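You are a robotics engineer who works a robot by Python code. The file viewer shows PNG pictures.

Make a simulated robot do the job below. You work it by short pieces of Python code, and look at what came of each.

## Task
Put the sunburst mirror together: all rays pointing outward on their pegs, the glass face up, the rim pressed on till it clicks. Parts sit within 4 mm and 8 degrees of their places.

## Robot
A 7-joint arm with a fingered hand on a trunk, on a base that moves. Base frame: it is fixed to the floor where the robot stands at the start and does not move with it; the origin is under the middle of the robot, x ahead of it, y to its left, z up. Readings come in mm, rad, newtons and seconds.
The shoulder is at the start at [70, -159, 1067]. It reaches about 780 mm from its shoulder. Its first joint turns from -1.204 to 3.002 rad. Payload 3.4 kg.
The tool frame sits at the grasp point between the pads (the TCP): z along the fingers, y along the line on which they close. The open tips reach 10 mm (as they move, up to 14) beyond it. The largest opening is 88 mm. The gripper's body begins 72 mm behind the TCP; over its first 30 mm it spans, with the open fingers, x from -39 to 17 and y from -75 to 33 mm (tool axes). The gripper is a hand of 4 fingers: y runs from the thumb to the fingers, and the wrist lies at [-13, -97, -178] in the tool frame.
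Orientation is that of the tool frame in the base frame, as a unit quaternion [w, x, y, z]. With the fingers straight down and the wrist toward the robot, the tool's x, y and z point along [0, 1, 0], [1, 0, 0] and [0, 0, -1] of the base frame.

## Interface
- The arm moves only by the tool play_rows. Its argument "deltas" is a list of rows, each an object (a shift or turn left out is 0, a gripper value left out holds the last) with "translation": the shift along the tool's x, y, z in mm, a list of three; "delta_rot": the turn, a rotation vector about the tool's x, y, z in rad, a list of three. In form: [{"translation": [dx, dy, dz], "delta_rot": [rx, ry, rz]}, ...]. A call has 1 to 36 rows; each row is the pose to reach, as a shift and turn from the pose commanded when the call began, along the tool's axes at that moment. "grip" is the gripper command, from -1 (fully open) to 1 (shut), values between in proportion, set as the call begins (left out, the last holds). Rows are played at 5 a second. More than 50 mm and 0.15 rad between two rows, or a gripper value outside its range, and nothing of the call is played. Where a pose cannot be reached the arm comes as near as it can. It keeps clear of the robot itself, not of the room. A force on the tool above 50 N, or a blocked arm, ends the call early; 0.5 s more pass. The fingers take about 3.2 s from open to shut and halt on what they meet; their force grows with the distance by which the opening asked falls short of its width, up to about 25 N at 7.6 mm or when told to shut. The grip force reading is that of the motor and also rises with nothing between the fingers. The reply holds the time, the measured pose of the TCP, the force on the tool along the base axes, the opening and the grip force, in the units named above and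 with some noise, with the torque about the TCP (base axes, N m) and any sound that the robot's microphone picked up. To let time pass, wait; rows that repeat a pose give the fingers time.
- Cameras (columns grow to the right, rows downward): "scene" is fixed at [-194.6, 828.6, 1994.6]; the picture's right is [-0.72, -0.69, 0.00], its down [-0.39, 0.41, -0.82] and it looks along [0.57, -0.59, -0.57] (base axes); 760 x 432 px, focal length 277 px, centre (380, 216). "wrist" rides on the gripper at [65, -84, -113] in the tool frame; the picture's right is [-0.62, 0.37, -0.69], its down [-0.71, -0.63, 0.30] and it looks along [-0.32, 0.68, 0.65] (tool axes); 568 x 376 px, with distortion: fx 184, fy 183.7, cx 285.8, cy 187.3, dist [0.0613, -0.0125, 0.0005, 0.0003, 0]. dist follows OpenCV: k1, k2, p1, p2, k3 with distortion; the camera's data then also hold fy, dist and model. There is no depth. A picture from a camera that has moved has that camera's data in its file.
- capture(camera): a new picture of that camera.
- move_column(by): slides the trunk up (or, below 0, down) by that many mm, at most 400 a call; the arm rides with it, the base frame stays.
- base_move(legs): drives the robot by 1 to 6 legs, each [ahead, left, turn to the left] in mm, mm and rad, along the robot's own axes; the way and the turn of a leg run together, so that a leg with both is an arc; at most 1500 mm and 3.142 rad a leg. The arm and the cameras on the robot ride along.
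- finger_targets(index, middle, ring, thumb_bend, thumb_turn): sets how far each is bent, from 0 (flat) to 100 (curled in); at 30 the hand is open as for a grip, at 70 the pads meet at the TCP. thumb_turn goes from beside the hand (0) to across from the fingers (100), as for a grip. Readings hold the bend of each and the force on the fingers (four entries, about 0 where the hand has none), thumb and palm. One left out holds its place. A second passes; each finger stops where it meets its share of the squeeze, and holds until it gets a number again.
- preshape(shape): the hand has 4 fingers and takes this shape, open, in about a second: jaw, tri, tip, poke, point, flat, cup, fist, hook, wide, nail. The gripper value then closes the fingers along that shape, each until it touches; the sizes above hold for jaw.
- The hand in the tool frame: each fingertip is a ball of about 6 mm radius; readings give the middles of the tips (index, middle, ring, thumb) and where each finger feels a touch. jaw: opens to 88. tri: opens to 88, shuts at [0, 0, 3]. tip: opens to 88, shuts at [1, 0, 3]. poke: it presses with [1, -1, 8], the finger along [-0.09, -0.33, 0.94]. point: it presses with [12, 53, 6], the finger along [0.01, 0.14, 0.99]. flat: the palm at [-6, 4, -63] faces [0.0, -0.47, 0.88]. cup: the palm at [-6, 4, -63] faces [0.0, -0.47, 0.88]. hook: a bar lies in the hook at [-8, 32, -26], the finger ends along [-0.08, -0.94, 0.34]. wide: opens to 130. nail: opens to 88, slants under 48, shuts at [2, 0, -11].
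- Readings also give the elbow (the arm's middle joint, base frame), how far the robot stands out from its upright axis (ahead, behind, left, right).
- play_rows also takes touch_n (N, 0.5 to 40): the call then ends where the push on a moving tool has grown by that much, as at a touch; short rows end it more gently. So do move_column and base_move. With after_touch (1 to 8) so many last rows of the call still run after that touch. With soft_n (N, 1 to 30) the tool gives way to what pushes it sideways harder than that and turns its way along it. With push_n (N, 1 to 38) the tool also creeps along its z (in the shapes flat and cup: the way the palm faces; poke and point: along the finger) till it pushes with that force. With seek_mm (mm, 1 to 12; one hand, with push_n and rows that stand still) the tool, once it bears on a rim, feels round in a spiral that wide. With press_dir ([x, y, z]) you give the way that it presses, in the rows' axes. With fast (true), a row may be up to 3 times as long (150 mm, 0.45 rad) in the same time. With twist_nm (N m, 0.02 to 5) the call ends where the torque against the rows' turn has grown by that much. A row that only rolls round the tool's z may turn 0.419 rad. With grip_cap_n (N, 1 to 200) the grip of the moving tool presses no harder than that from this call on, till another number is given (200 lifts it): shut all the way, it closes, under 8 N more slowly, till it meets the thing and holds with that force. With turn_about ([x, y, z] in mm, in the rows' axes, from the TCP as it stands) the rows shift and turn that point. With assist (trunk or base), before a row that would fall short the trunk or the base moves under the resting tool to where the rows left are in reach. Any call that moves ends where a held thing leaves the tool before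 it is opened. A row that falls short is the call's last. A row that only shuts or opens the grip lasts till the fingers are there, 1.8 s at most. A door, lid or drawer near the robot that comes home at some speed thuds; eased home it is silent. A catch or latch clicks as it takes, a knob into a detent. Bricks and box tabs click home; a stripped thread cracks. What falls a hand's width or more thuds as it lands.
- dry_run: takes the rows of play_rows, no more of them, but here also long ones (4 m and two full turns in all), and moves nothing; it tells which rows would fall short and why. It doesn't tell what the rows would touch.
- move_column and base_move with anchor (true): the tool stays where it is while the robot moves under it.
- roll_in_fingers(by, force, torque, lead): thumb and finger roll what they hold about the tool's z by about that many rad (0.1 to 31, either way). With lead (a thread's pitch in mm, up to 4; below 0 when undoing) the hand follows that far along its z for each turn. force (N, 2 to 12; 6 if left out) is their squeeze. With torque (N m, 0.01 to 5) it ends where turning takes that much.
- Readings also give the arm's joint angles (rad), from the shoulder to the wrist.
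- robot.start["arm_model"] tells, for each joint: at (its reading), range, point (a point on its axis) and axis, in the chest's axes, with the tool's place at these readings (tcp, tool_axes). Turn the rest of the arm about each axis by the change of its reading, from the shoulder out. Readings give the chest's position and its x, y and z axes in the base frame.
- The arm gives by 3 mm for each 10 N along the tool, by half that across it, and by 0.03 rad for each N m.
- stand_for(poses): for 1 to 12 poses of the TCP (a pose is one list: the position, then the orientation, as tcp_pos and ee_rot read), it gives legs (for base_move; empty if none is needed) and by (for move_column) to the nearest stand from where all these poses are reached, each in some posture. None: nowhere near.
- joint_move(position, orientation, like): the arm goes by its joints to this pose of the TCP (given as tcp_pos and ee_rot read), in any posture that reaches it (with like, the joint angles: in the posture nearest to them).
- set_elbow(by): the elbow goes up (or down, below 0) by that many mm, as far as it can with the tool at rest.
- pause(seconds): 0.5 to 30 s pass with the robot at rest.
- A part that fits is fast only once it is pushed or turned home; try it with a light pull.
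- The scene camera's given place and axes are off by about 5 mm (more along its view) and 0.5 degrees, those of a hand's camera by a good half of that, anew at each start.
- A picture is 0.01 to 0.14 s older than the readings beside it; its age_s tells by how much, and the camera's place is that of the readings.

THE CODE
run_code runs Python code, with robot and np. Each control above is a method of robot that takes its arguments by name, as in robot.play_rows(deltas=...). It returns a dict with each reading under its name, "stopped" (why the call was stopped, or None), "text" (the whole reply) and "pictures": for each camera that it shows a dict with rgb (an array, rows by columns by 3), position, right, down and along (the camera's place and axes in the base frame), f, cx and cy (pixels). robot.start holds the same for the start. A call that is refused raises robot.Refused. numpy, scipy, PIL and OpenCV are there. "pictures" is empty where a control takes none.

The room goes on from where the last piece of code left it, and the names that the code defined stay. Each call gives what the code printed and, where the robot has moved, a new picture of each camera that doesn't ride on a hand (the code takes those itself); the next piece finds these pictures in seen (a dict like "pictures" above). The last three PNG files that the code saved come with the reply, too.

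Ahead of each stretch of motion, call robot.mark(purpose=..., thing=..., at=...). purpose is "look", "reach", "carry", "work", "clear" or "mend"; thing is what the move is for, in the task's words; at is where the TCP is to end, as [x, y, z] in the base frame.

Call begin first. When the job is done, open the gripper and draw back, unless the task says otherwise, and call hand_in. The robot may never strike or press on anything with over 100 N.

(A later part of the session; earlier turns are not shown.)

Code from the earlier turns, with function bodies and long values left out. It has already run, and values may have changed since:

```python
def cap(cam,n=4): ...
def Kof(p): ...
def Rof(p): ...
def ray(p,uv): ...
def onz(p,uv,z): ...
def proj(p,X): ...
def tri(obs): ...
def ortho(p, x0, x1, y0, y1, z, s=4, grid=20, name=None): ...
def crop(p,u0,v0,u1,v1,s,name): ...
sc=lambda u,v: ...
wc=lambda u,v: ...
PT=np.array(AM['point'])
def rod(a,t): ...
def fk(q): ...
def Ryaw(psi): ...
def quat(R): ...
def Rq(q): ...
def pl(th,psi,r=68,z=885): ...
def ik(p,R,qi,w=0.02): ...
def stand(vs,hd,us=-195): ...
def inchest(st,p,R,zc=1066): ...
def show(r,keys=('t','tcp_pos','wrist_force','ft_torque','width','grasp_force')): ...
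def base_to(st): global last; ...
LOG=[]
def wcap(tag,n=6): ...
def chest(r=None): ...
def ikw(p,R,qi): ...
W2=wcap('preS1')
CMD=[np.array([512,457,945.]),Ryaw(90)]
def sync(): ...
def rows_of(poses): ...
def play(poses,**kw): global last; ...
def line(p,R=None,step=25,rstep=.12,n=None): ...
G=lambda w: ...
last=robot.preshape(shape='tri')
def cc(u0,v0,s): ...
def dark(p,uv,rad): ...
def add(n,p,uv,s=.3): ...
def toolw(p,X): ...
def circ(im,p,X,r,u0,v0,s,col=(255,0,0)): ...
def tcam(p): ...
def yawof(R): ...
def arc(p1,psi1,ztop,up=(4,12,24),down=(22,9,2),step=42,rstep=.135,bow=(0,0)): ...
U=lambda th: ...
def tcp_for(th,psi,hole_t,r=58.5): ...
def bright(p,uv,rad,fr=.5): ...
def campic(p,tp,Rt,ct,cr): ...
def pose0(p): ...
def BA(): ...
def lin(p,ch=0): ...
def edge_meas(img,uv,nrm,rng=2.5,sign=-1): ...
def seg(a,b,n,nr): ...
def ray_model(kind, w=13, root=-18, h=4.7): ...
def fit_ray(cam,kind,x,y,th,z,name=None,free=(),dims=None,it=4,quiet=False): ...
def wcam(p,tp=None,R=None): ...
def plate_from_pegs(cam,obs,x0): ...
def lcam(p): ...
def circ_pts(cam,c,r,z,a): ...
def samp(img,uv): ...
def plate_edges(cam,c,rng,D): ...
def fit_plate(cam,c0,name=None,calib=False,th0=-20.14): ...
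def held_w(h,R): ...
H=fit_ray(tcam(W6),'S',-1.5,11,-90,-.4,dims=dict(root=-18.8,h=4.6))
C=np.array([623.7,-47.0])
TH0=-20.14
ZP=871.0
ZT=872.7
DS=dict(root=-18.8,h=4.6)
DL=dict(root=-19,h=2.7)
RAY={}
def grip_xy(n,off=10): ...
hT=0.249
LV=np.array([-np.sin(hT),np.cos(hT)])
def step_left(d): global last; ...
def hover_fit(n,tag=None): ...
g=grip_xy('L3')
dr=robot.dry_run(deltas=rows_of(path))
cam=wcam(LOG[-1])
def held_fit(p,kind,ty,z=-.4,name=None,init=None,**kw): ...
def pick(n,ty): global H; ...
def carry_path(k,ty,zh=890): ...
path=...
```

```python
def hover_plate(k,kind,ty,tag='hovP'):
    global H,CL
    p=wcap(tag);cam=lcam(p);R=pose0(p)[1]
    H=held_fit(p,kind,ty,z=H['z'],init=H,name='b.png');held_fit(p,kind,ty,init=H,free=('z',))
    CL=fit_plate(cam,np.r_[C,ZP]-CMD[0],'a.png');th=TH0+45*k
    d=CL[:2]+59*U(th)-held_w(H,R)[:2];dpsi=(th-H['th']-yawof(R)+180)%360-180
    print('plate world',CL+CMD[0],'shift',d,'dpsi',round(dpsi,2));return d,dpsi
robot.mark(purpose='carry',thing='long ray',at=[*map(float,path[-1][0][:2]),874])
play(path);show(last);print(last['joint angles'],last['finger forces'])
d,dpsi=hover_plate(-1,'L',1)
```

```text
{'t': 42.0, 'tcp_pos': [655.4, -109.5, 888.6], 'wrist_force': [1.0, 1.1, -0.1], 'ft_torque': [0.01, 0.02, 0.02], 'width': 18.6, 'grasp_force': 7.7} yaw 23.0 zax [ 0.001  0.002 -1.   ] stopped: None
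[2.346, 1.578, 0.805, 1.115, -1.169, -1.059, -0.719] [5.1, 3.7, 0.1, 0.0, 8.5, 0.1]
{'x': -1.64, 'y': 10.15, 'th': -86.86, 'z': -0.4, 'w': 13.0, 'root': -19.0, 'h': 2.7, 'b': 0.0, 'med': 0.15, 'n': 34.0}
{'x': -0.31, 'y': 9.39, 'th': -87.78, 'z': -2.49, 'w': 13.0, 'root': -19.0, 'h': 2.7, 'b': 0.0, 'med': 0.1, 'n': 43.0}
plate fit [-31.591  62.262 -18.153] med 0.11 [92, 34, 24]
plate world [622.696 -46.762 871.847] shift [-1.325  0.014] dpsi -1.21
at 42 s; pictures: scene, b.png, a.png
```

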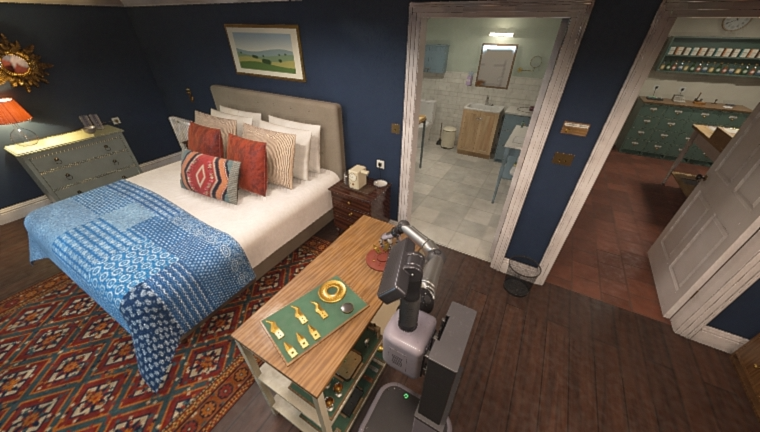

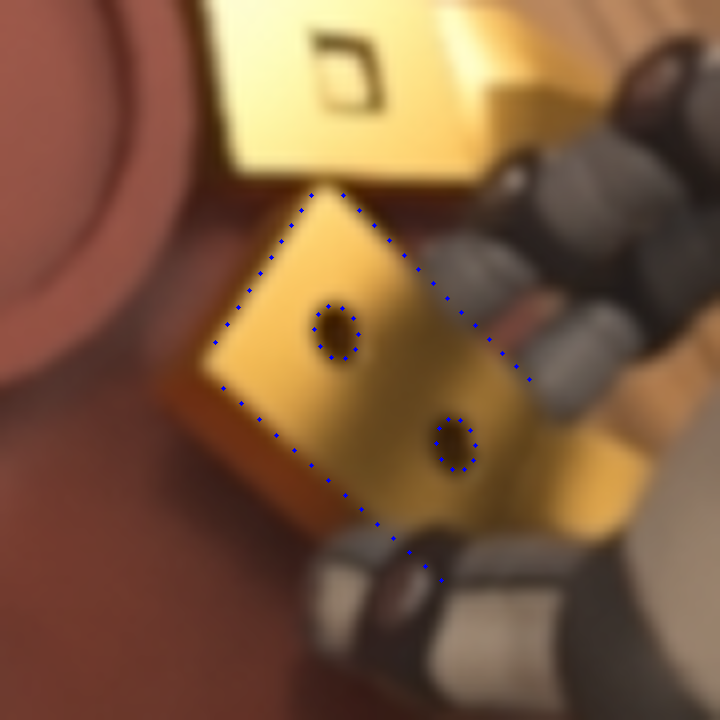

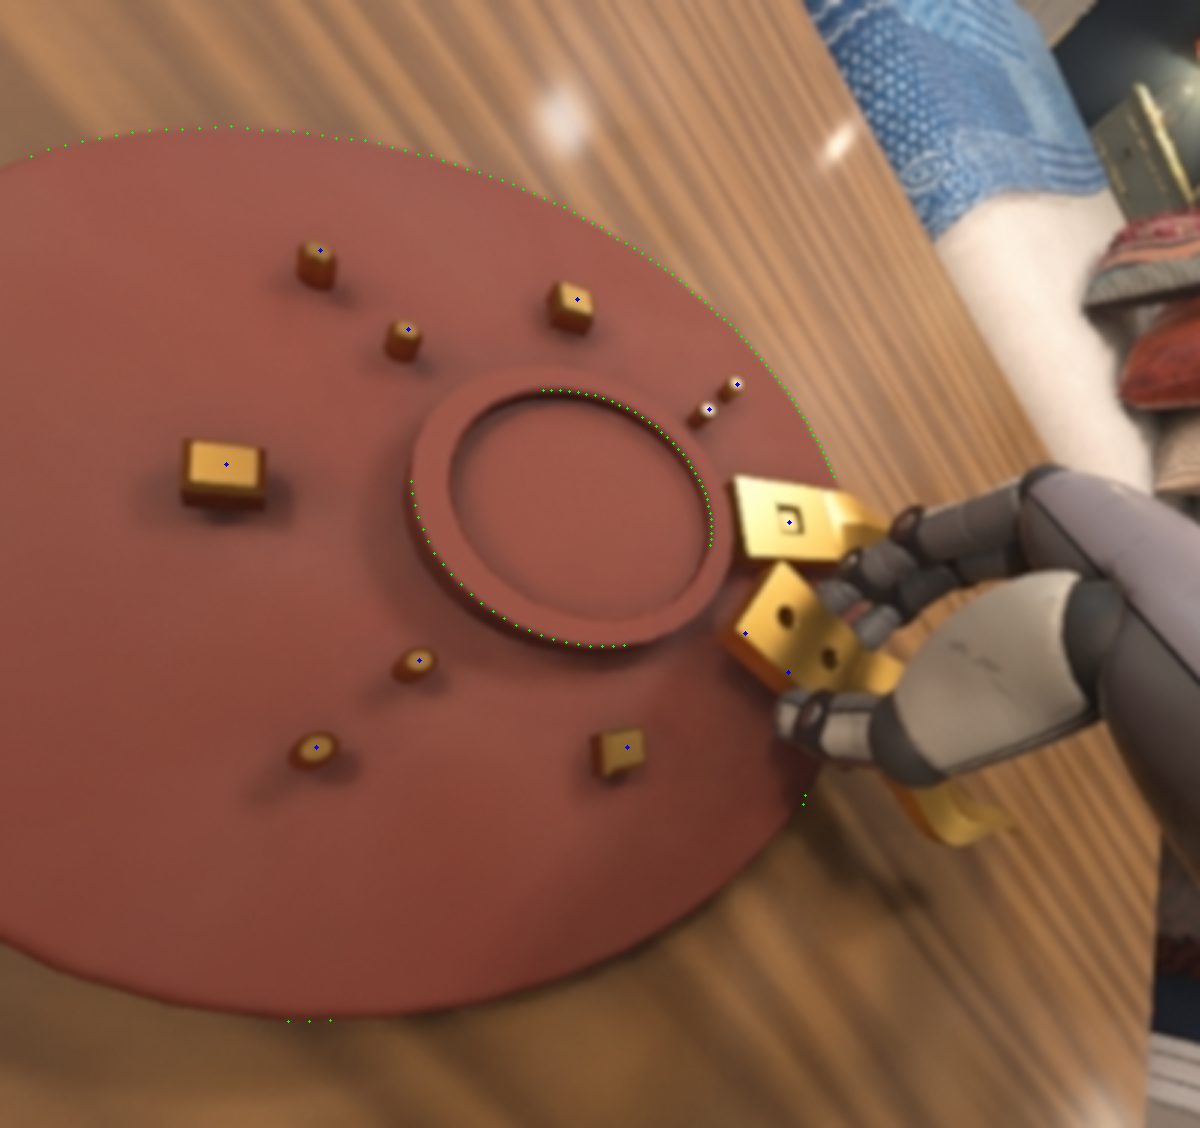

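```python
def insert(k,kind,ty):
    global CL,PIN
    p=LOG[-1];Rm=pose0(p)[1];th=TH0+45*k
    dpsi=(th-H['th']-yawof(Rm)+180)%360-180;Rz=rod([0,0,1],np.radians(dpsi))
    d=CL[:2]+59*U(th)-held_w(H,Rz@Rm)[:2];R=Rz@CMD[1];xy=CMD[0][:2]+d;zp=CMD[0][2]+CL[2];print('d',d,dpsi)
    path=line([*xy,zp+13],R,n=2)+[(np.array([*xy,zp+h]),R) for h in (11.5,10.2,9,7.7,6.4,5.1,3.9,2.7,1.7)]
    play(path,touch_n=3);show(last);PIN=(xy,zp,R)
    p=wcap('seat');c=fit_plate(lcam(p),[*(CL[:2]-d),ZP-last['tcp_pos'][2]]);h=held_fit(p,kind,ty,z=H['z'],init=H)
    print('err',c[:2]+59*U(th)-held_w(h,pose0(p)[1])[:2],'peg top below TCP',c[2]);crop(p,220,160,340,280,8,'b.png');return c[2]>-4.5
H.update(x=-1.8,y=10.1,th=-87.5)
ok=insert(-1,'L',1)
```

```text
d [-1.281  0.072] -0.5668246476413685
{'t': 45.1, 'tcp_pos': [653.0, -110.1, 874.0], 'wrist_force': [0.1, 0.7, 0.9], 'ft_torque': [0.01, -0.01, -0.01], 'width': 18.9, 'grasp_force': 8.3} yaw 22.02 zax [ 0.002  0.006 -1.   ] stopped: stopped in row 11: the force on the tool changed by as much as was asked; the commanded pose now lies on the row's line, as far along as the tool got
plate fit [-29.267  62.076  -3.423] med 0.11 [87, 37, 25]
{'x': -2.01, 'y': 10.42, 'th': -88.87, 'z': -0.4, 'w': 13.0, 'root': -19.0, 'h': 2.7, 'b': 0.0, 'med': 0.21, 'n': 36.0}
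err [ 1.302 -0.365] peg top below TCP -3.4232959858949616
at 45 s; pictures: scene, b.png
```

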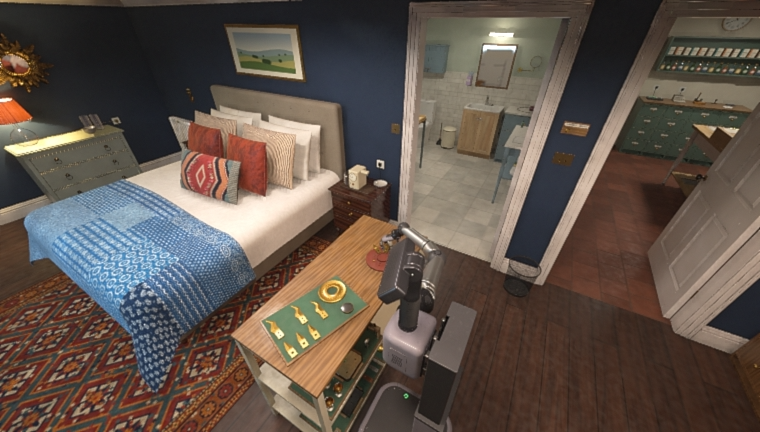

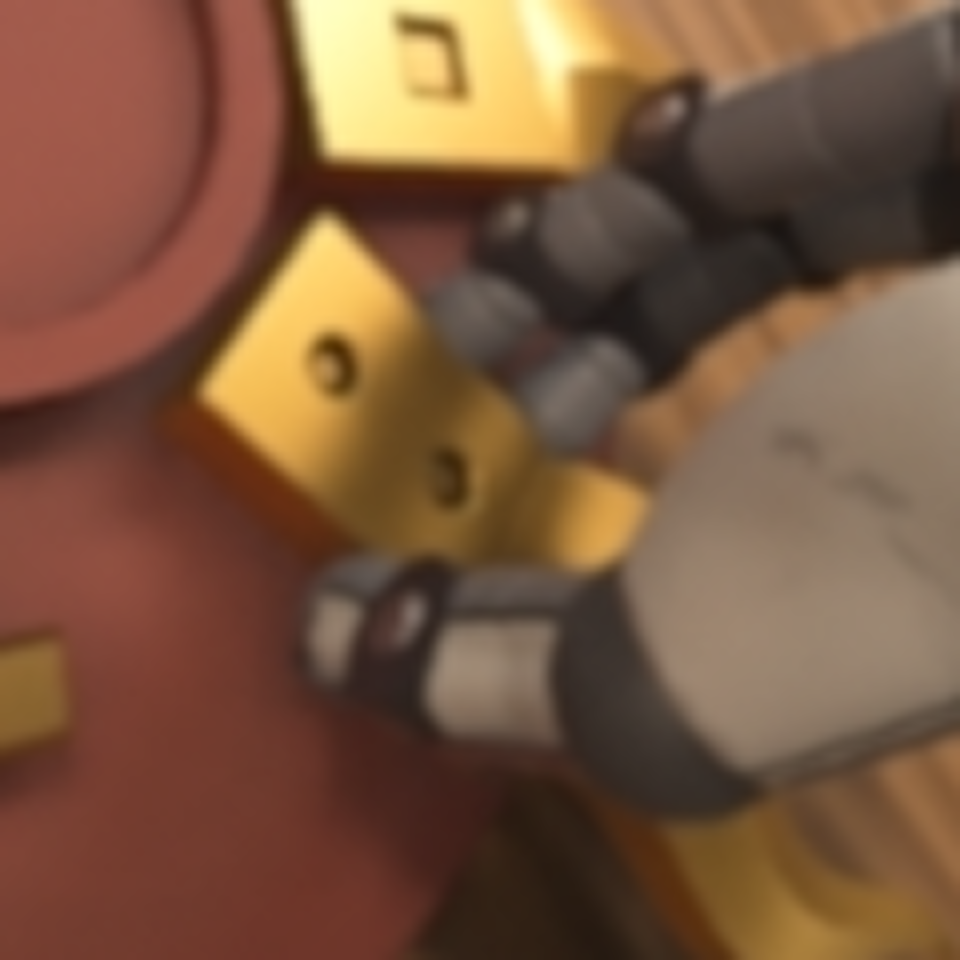

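```python
held_fit.__defaults__=(-1.4,None,None)
def release_and_go(n,ty,shift=0,what='ray'):
    xy,zp,R=PIN;z0=CMD[0][2]
    robot.mark(purpose='clear',thing=what,at=[*map(float,xy),float(z0+3)])
    xy=CMD[0][:2].copy();save=[CMD[0].copy(),CMD[1].copy()]
    pre=[(np.array([*xy,z0+h]),CMD[1]) for h in (.2,.5,1)]
    g=grip_xy(n);CMD[0]=pre[-1][0]
    path=arc([*(g-shift*LV),908],RAY[n][2]+90*ty,950,up=(3,10,24),down=());CMD[:]=save
    dr=robot.dry_run(deltas=rows_of(path));print(len(path),dr['text'].split('fingertips')[0])
    if 'every row is in reach' not in dr['text']: return False
    play(pre,grip=G(37));show(last)
    if last['width']<30: print('not open');return False
    robot.mark(purpose='reach',thing='short ray' if n[0]=='S' else 'long ray',at=[*map(float,g),873])
    play(path);show(last);print(last['joint angles'])
    if last['stopped']:return False
    if shift:step_left(shift)
    hover_fit(n);return True
release_and_go('S4',1,what='long ray')
```

```text
24 every row is in reach

{'t': 46.6, 'tcp_pos': [656.3, -109.2, 874.5], 'wrist_force': [-0.3, -0.2, 0.2], 'ft_torque': [-0.03, -0.02, -0.01], 'width': 35.8, 'grasp_force': 0.1} yaw 22.02 zax [ 0.002  0.003 -1.   ] stopped: None
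{'t': 52.8, 'tcp_pos': [508.3, 623.3, 909.8], 'wrist_force': [-1.0, 0.6, 0.3], 'ft_torque': [0.0, -0.01, 0.0], 'width': 35.8, 'grasp_force': 0.1} yaw 89.31 zax [ 0.     0.002 -1.   ] stopped: None
[1.911, 0.155, 1.208, 1.471, -1.091, -0.67, -0.164]
{'x': 497.4, 'y': 630.04, 'th': -0.8, 'z': 872.7, 'w': 13.0, 'root': -18.8, 'h': 4.6, 'b': 0.0, 'med': 0.1, 'n': 54.0}
at 53 s; pictures: scene, a.png, w.png
```

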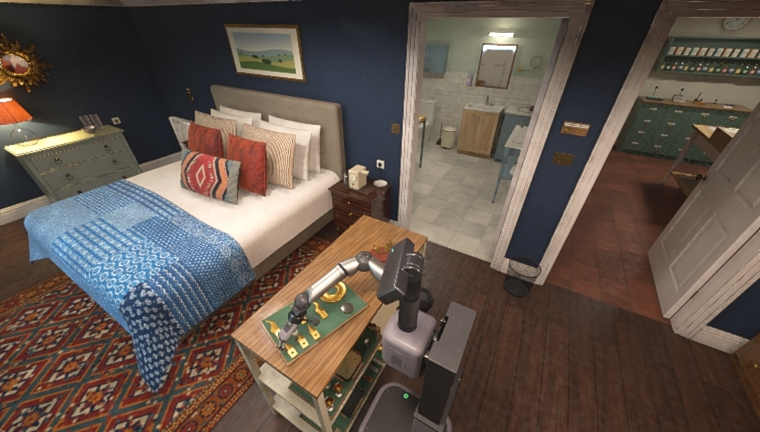

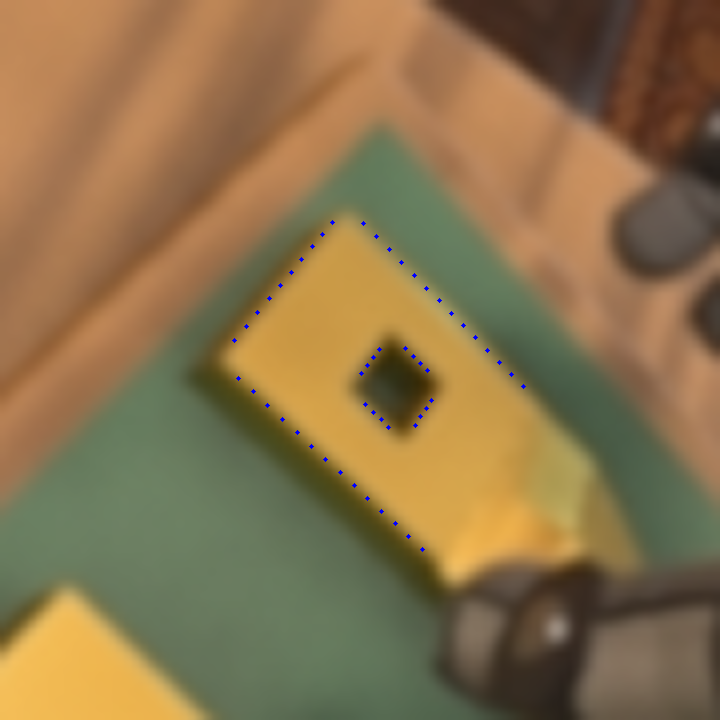

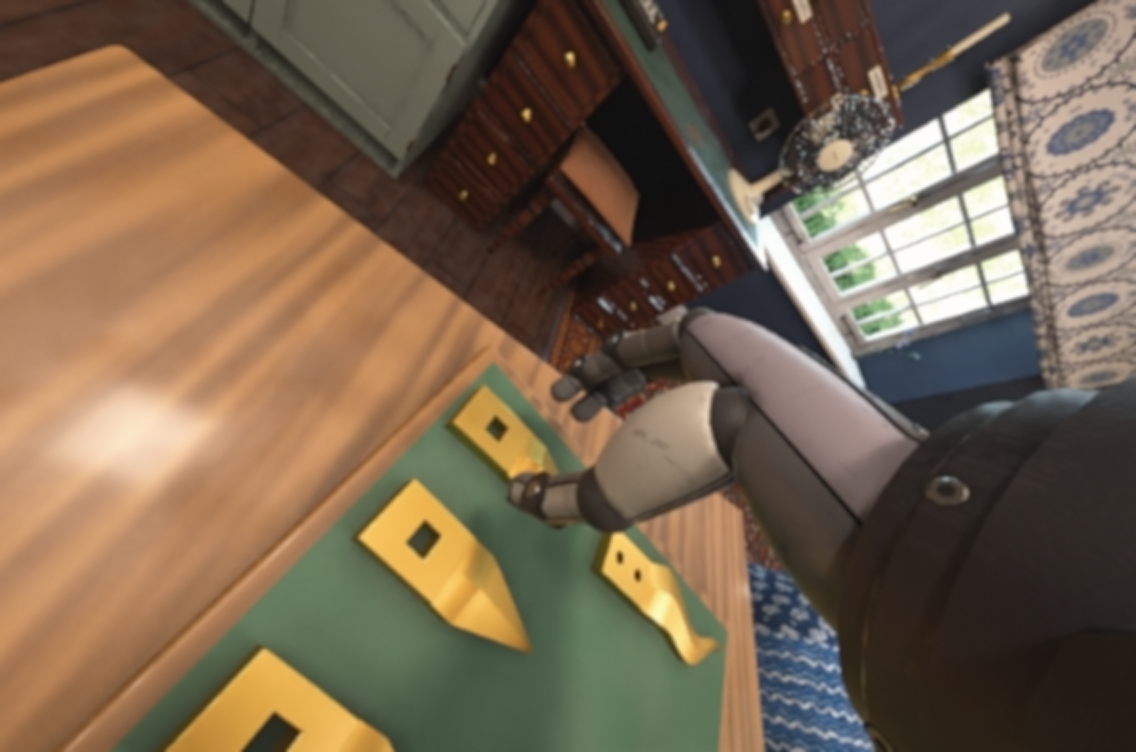

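```python
ortho(wcam(LOG[-1]),450,660,540,690,863,s=5,grid=10,name='a.png');
```

```text
at 53 s; pictures: a.png
```

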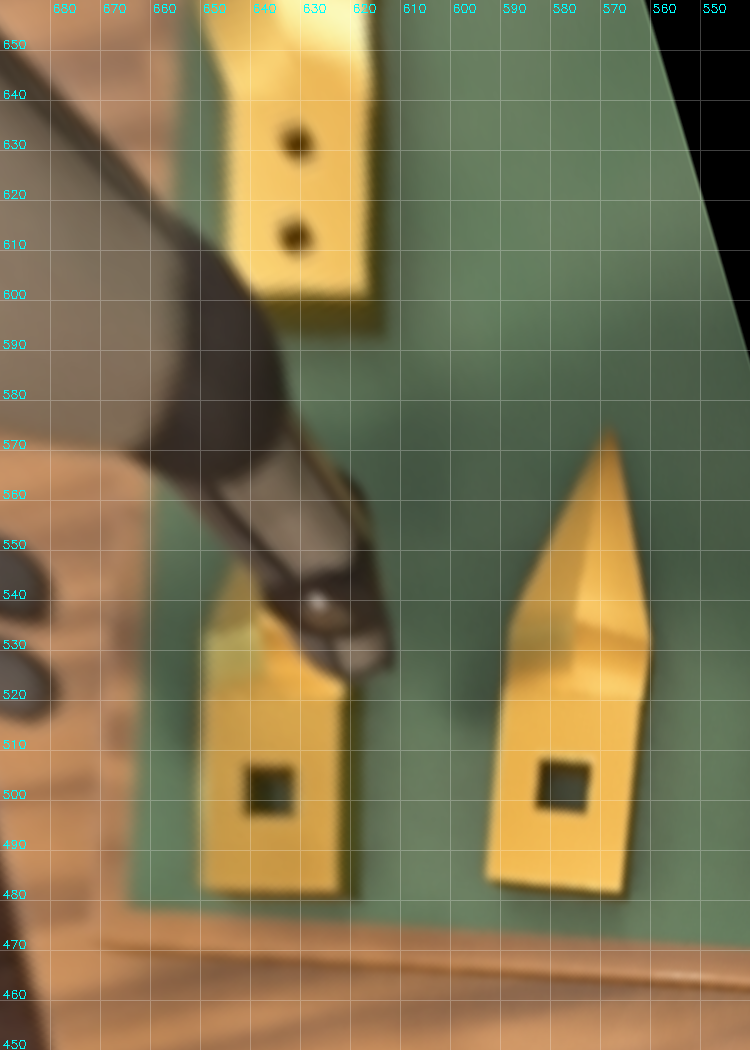

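```python
RAY['S4']=(RAY['S4'][0],RAY['S4'][1]-.7,RAY['S4'][2])
def pick_carry(n,ty,k):
    global HG
    if not pick(n,ty):return
    HG=dict(H);ff=last['finger forces']
    if not(16<last['width']<23 and ff[0]>1 and ff[1]>1 and H['n']>30):print('check grip');return
    path,ok=carry_path(k,ty)
    if not ok:return
    robot.mark(purpose='carry',thing='short ray' if n[0]=='S' else 'long ray',at=[*map(float,path[-1][0][:2]),874])
    play(path);show(last);print(last['joint angles'],last['finger forces'])
    if not last['stopped']:hover_plate(k,n[0],ty)
pick_carry('S4',1,-2)
```

```text
{'t': 55.3, 'tcp_pos': [508.9, 629.5, 872.6], 'wrist_force': [-0.8, -0.2, -0.2], 'ft_torque': [-0.01, 0.02, 0.05], 'width': 35.8, 'grasp_force': 0.0} yaw 89.31 zax [ 0.     0.002 -1.   ] stopped: None
[0.1, 0.1, 0.1, 0.1, 0.0, 0.1] None
{'t': 57.0, 'tcp_pos': [508.8, 629.5, 872.6], 'wrist_force': [1.2, -0.2, 0.6], 'ft_torque': [-0.02, -0.02, -0.03], 'width': 20.5, 'grasp_force': 8.5} yaw 89.31 zax [ 0.     0.002 -1.   ] stopped: None
[4.5, 3.5, 0.0, 0.1, 7.7, 0.1] [[6.7, 15.6, 3.6], [-7.6, 16.2, 2.9], [-20.6, -5.6, -51.3], [-0.2, -17.5, 2.0]]
{'x': -0.96, 'y': 10.49, 'th': -87.77, 'z': -1.4, 'w': 13.0, 'root': -18.8, 'h': 4.6, 'b': 0.0, 'med': 0.09, 'n': 47.0}
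{'x': -0.81, 'y': 10.43, 'th': -87.72, 'z': -1.61, 'w': 13.0, 'root': -18.8, 'h': 4.6, 'b': 0.0, 'med': 0.08, 'n': 47.0}
finger centre -0.05000000000000071
27 [ 600.28  -112.459] -22.366573019755634 every row is in reach

{'t': 63.4, 'tcp_pos': [601.6, -113.1, 889.9], 'wrist_force': [-0.2, 0.3, -0.9], 'ft_torque': [-0.01, 0.02, -0.04], 'width': 19.4, 'grasp_force': 8.3} yaw -22.43 zax [-0.001  0.004 -1.   ] stopped: None
[2.576, 1.986, 0.918, 1.703, -2.155, -1.316, 0.419] [4.5, 3.0, 0.0, 0.0, 7.5, 0.0]
{'x': -1.87, 'y': 11.42, 'th': -88.68, 'z': -1.4, 'w': 13.0, 'root': -18.8, 'h': 4.6, 'b': 0.0, 'med': 0.1, 'n': 44.0}
{'x': -2.57, 'y': 11.75, 'th': -89.04, 'z': -0.44, 'w': 13.0, 'root': -18.8, 'h': 4.6, 'b': 0.0, 'med': 0.08, 'n': 44.0}
plate fit [ 22.268  63.251 -19.188] med 0.19 [96, 34, 23]
plate world [622.548 -49.208 870.812] shift [-0.69  -3.406] dpsi 1.04
at 63 s; pictures: scene, b.png, a.png
```

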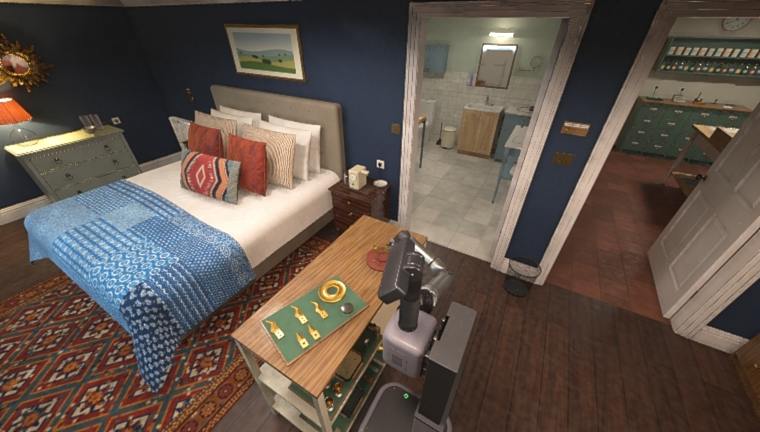

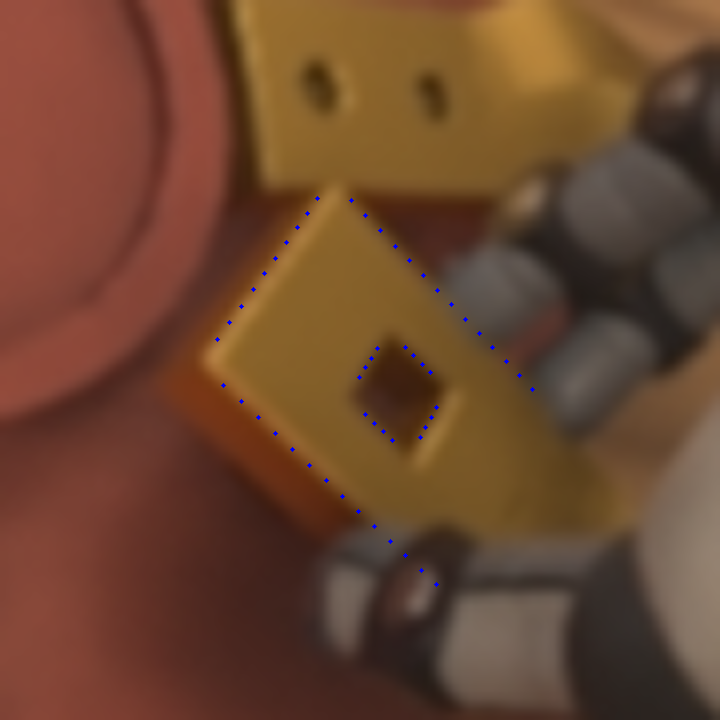

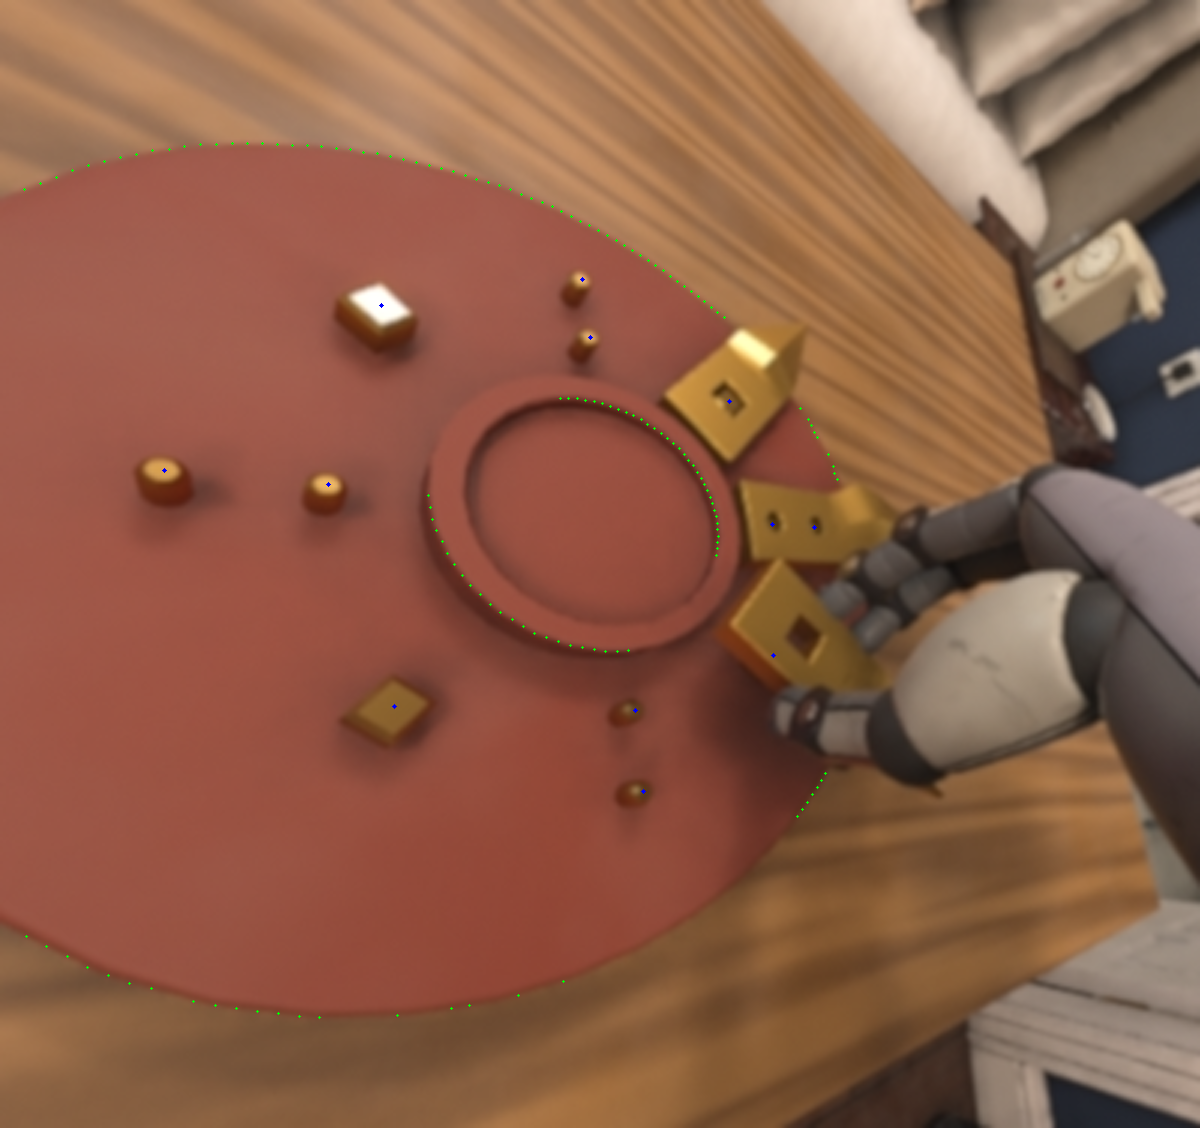

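```python
print(last['fingertips'])
H=held_fit(LOG[-1],'S',1,z=-2.0,init=H)
ok=insert(-2,'S',1)
```

```text
[[6.7, 15.6, 3.6], [-8.3, 14.8, 3.5], [-21.3, -3.4, -55.3], [0.9, -18.9, 3.3]]
{'x': -1.45, 'y': 11.26, 'th': -88.63, 'z': -2.0, 'w': 13.0, 'root': -18.8, 'h': 4.6, 'b': 0.0, 'med': 0.14, 'n': 41.0}
d [-0.826 -3.156] 0.9909642990916154
{'t': 66.2, 'tcp_pos': [600.3, -115.3, 875.8], 'wrist_force': [-0.5, 2.9, -0.6], 'ft_torque': [0.02, -0.04, 0.03], 'width': 19.7, 'grasp_force': 8.0} yaw -21.35 zax [-0.001  0.004 -1.   ] stopped: stopped in row 11: the force on the tool changed by as much as was asked; the commanded pose now lies on the row's line, as far along as the tool got
plate fit [23.414 65.779 -4.684] med 0.19 [87, 37, 25]
{'x': -1.49, 'y': 11.17, 'th': -88.37, 'z': -2.0, 'w': 13.0, 'root': -18.8, 'h': 4.6, 'b': 0.0, 'med': 0.09, 'n': 43.0}
err [ 0.415 -0.569] peg top below TCP -4.684334120970483
at 66 s; pictures: scene, b.png
```

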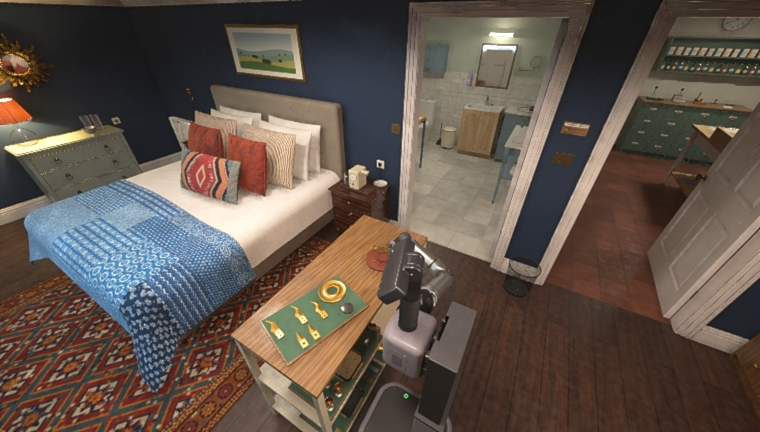

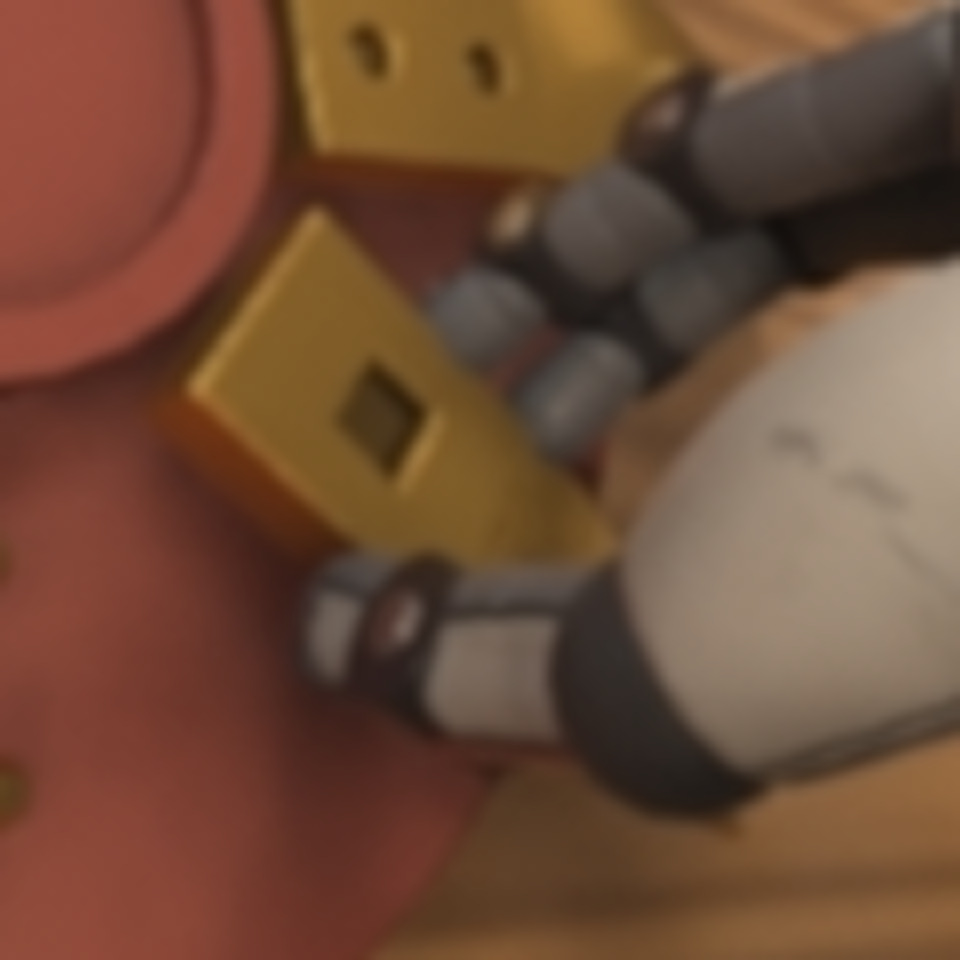

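```python
ZT=872.0
release_and_go('L4',1,shift=75,what='short ray')
```

```text
22 every row is in reach

{'t': 67.7, 'tcp_pos': [600.5, -116.8, 876.0], 'wrist_force': [0.0, 0.2, 0.1], 'ft_torque': [-0.02, -0.05, 0.0], 'width': 36.2, 'grasp_force': 0.1} yaw -21.35 zax [-0.001  0.004 -1.   ] stopped: None
{'t': 72.7, 'tcp_pos': [642.1, 551.5, 909.9], 'wrist_force': [0.6, -0.2, 0.0], 'ft_torque': [0.0, 0.03, 0.02], 'width': 36.2, 'grasp_force': 0.0} yaw 88.85 zax [-0.002  0.    -1.   ] stopped: None
[1.766, 0.246, 1.272, 1.049, -0.876, -0.922, -0.705]
{'t': 74.1, 'tcp_pos': [623.8, 623.3, 909.1], 'wrist_force': [-0.1, 0.0, -0.6], 'ft_torque': [-0.01, -0.01, -0.02], 'width': 36.2, 'grasp_force': 0.0} yaw 88.85 zax [-0.002 -0.002 -1.   ] stopped: None
[71.9, 406.3, 1066.5] [68.8, 405.4, 0.251]
{'x': 612.9, 'y': 624.58, 'th': -0.87, 'z': 872.0, 'w': 13.0, 'root': -19.0, 'h': 2.7, 'b': 0.0, 'med': 0.1, 'n': 58.0}
at 74 s; pictures: scene, a.png, w.png
```

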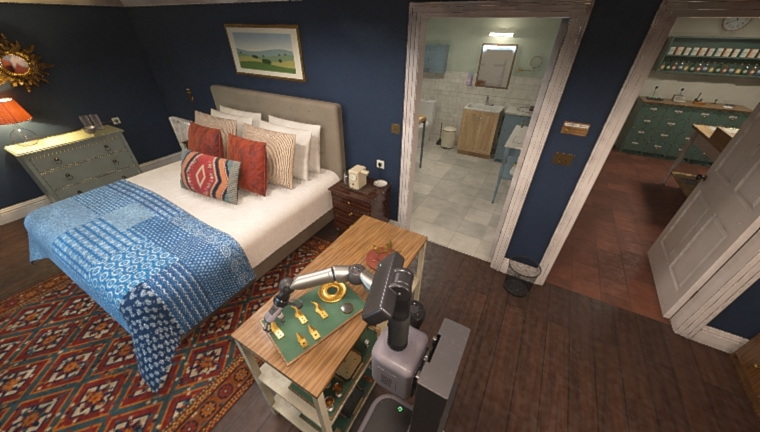

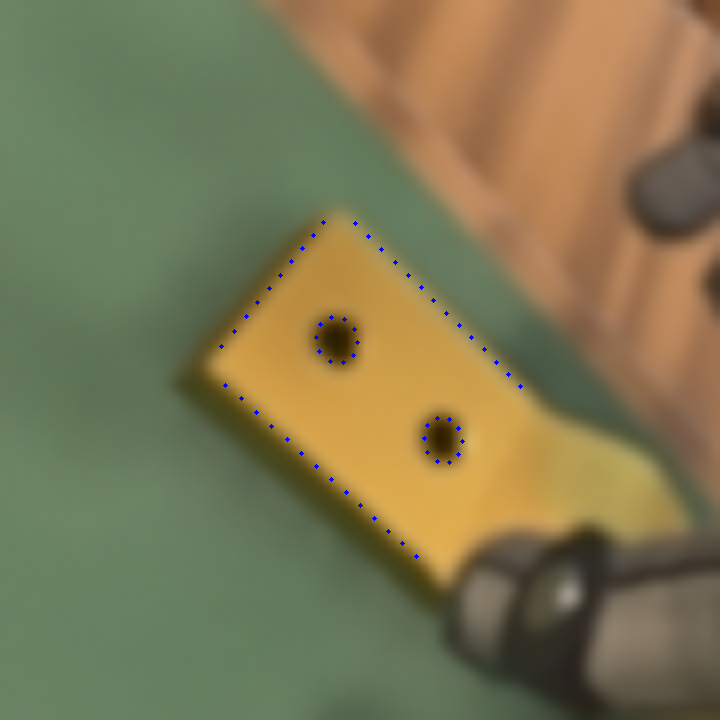

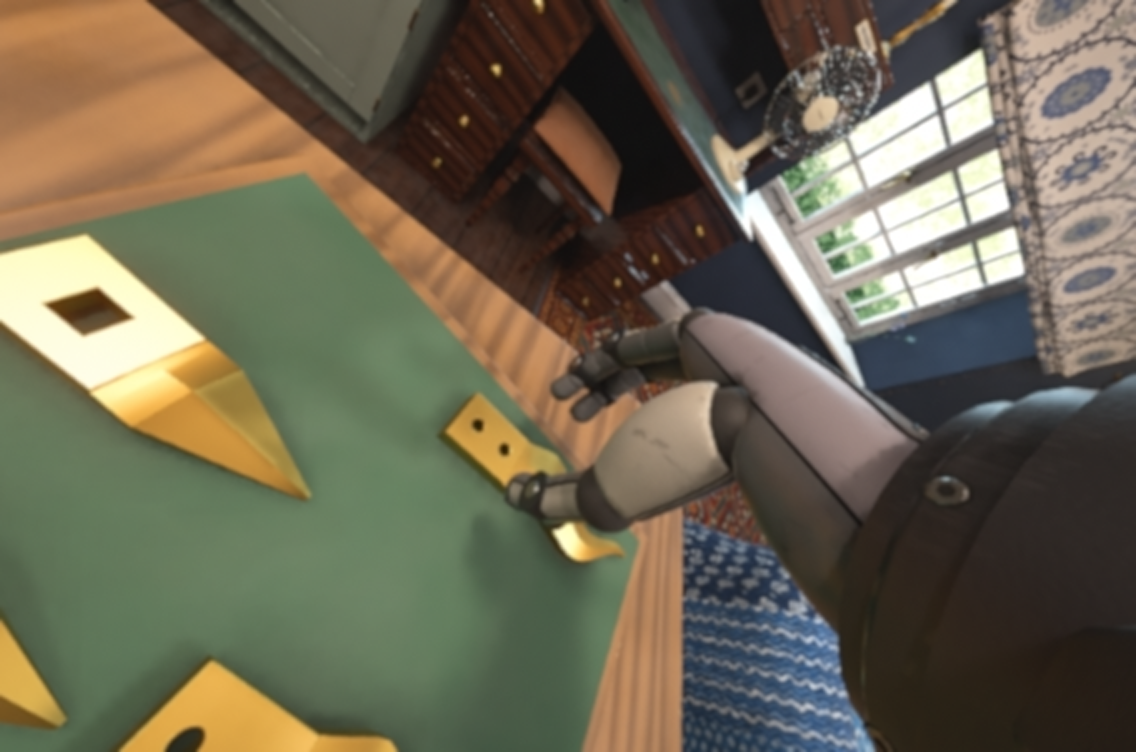

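```python
def pick(n,ty):
    global H
    g=grip_xy(n);R=Ryaw(RAY[n][2]+90*ty)
    robot.mark(purpose='reach',thing='short ray' if n[0]=='S' else 'long ray',at=[*map(float,g),873])
    path=line([*g,888],R,n=4)+[(np.array([*g,z]),R) for z in (883,879,876,874,872.7,871.5,870.4)]
    play(path,touch_n=4.5);show(last);print(last['finger forces'],last.get('touch'))
    if last['tcp_pos'][2]>875.5: print('HIGH STOP');crop(wcap('x'),190,130,340,270,8,'a.png');return False
    if last['stopped']:CMD[0]=np.array([*g,CMD[0][2]])
    play([(CMD[0],CMD[1])],grip=1,grip_cap_n=8);show(last);print(last['finger forces'],last['fingertips'])
    p=wcap('grip'+n);H=held_fit(p,n[0],ty,name='a.png');held_fit(p,n[0],ty,init=H,free=('z',))
    ft=np.array(last['fingertips']);print('finger centre',((ft[0,1]+ft[1,1])/2+ft[3,1])/2+1.4);return True
RAY['L4']=(RAY['L4'][0],RAY['L4'][1]-1,RAY['L4'][2]);C=np.array([623,-47.8])
pick_carry('L4',1,-3)
```

```text
{'t': 76.8, 'tcp_pos': [621.9, 623.7, 872.2], 'wrist_force': [-0.9, 0.5, 2.7], 'ft_torque': [0.1, 0.03, 0.02], 'width': 37.2, 'grasp_force': 0.0} yaw 88.85 zax [-0.002 -0.002 -1.   ] stopped: None
[2.6, 0.0, 0.0, 0.0, 0.0, 0.0] [[10.6, 25.7, 9.7], None, None, None]
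{'t': 78.4, 'tcp_pos': [620.6, 623.5, 871.6], 'wrist_force': [0.4, -0.5, 2.7], 'ft_torque': [0.02, 0.0, -0.04], 'width': 23.6, 'grasp_force': 7.5} yaw 88.85 zax [-0.002 -0.002 -1.   ] stopped: None
[6.2, 3.2, 0.0, 0.1, 8.3, 0.0] [[6.7, 15.3, 3.4], [-7.4, 16.2, 3.5], [-20.4, -4.5, -51.4], [-0.4, -17.8, 1.5]]
{'x': 0.02, 'y': 8.75, 'th': -89.2, 'z': -1.4, 'w': 13.0, 'root': -19.0, 'h': 2.7, 'b': 0.0, 'med': 0.1, 'n': 51.0}
{'x': -0.56, 'y': 9.08, 'th': -89.22, 'z': -0.58, 'w': 13.0, 'root': -19.0, 'h': 2.7, 'b': 0.0, 'med': 0.1, 'n': 52.0}
finger centre 0.37499999999999956
check grip
at 78 s; pictures: scene, a.png
```

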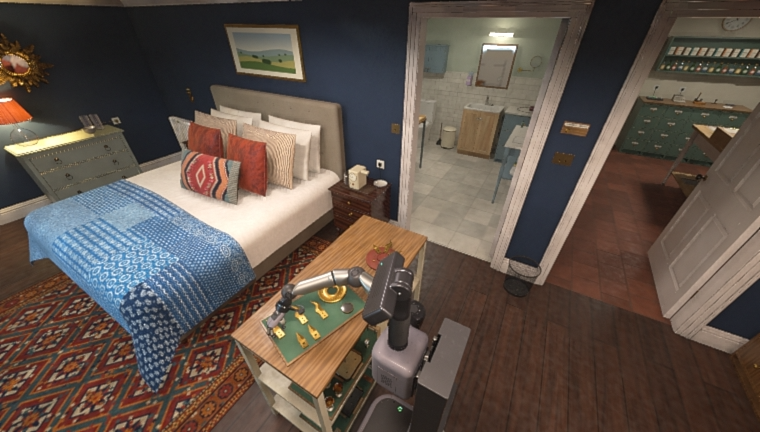

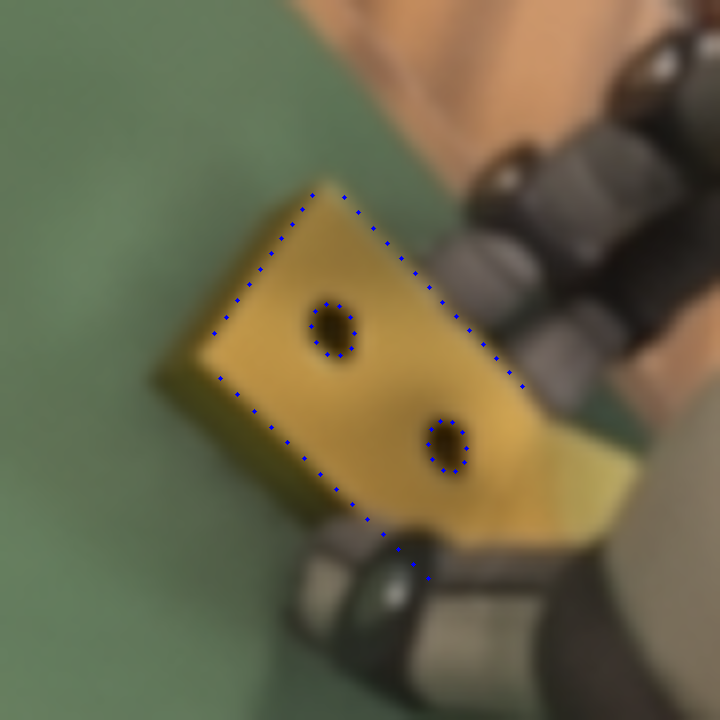

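```python
def carry(n,ty,k):
    path,ok=carry_path(k,ty)
    if not ok:return
    robot.mark(purpose='carry',thing='short ray' if n[0]=='S' else 'long ray',at=[*map(float,path[-1][0][:2]),874])
    play(path);show(last);print(last['joint angles'],last['finger forces'],last['fingertips'])
    if not last['stopped']:hover_plate(k,n[0],ty)
def pick_carry(n,ty,k):
    global HG
    if not pick(n,ty):return
    HG=dict(H);ff=last['finger forces']
    if not(16<last['width']<26 and ff[0]>1 and ff[1]>1 and H['n']>25):print('check grip');return
    carry(n,ty,k)
carry('L4',1,-3)
```

```text
29 [561.471 -76.157] -65.94454447173615 every row is in reach

{'t': 84.6, 'tcp_pos': [560.6, -77.0, 888.3], 'wrist_force': [0.2, 0.2, -0.8], 'ft_torque': [0.0, -0.01, -0.03], 'width': 21.6, 'grasp_force': 8.0} yaw -65.99 zax [ 0.003  0.005 -1.   ] stopped: None
[2.527, 1.883, 0.859, 1.693, -2.414, -1.593, 1.197] [3.5, 3.1, 0.0, 0.1, 6.6, 0.0] [[6.7, 15.3, 3.4], [-7.4, 16.2, 3.5], [-22.6, -4.2, -54.8], [-0.4, -17.8, 1.5]]
{'x': -1.16, 'y': 8.83, 'th': -87.92, 'z': -1.4, 'w': 13.0, 'root': -19.0, 'h': 2.7, 'b': 0.0, 'med': 0.09, 'n': 33.0}
{'x': -1.22, 'y': 8.88, 'th': -87.92, 'z': -1.33, 'w': 13.0, 'root': -19.0, 'h': 2.7, 'b': 0.0, 'med': 0.12, 'n': 31.0}
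plate fit [ 61.919  26.803 -16.86 ] med 0.29 [80, 35, 25]
plate world [623.39  -49.354 873.14 ] shift [ 0.783 -2.662] dpsi -1.23
at 85 s; pictures: scene, b.png, a.png
```

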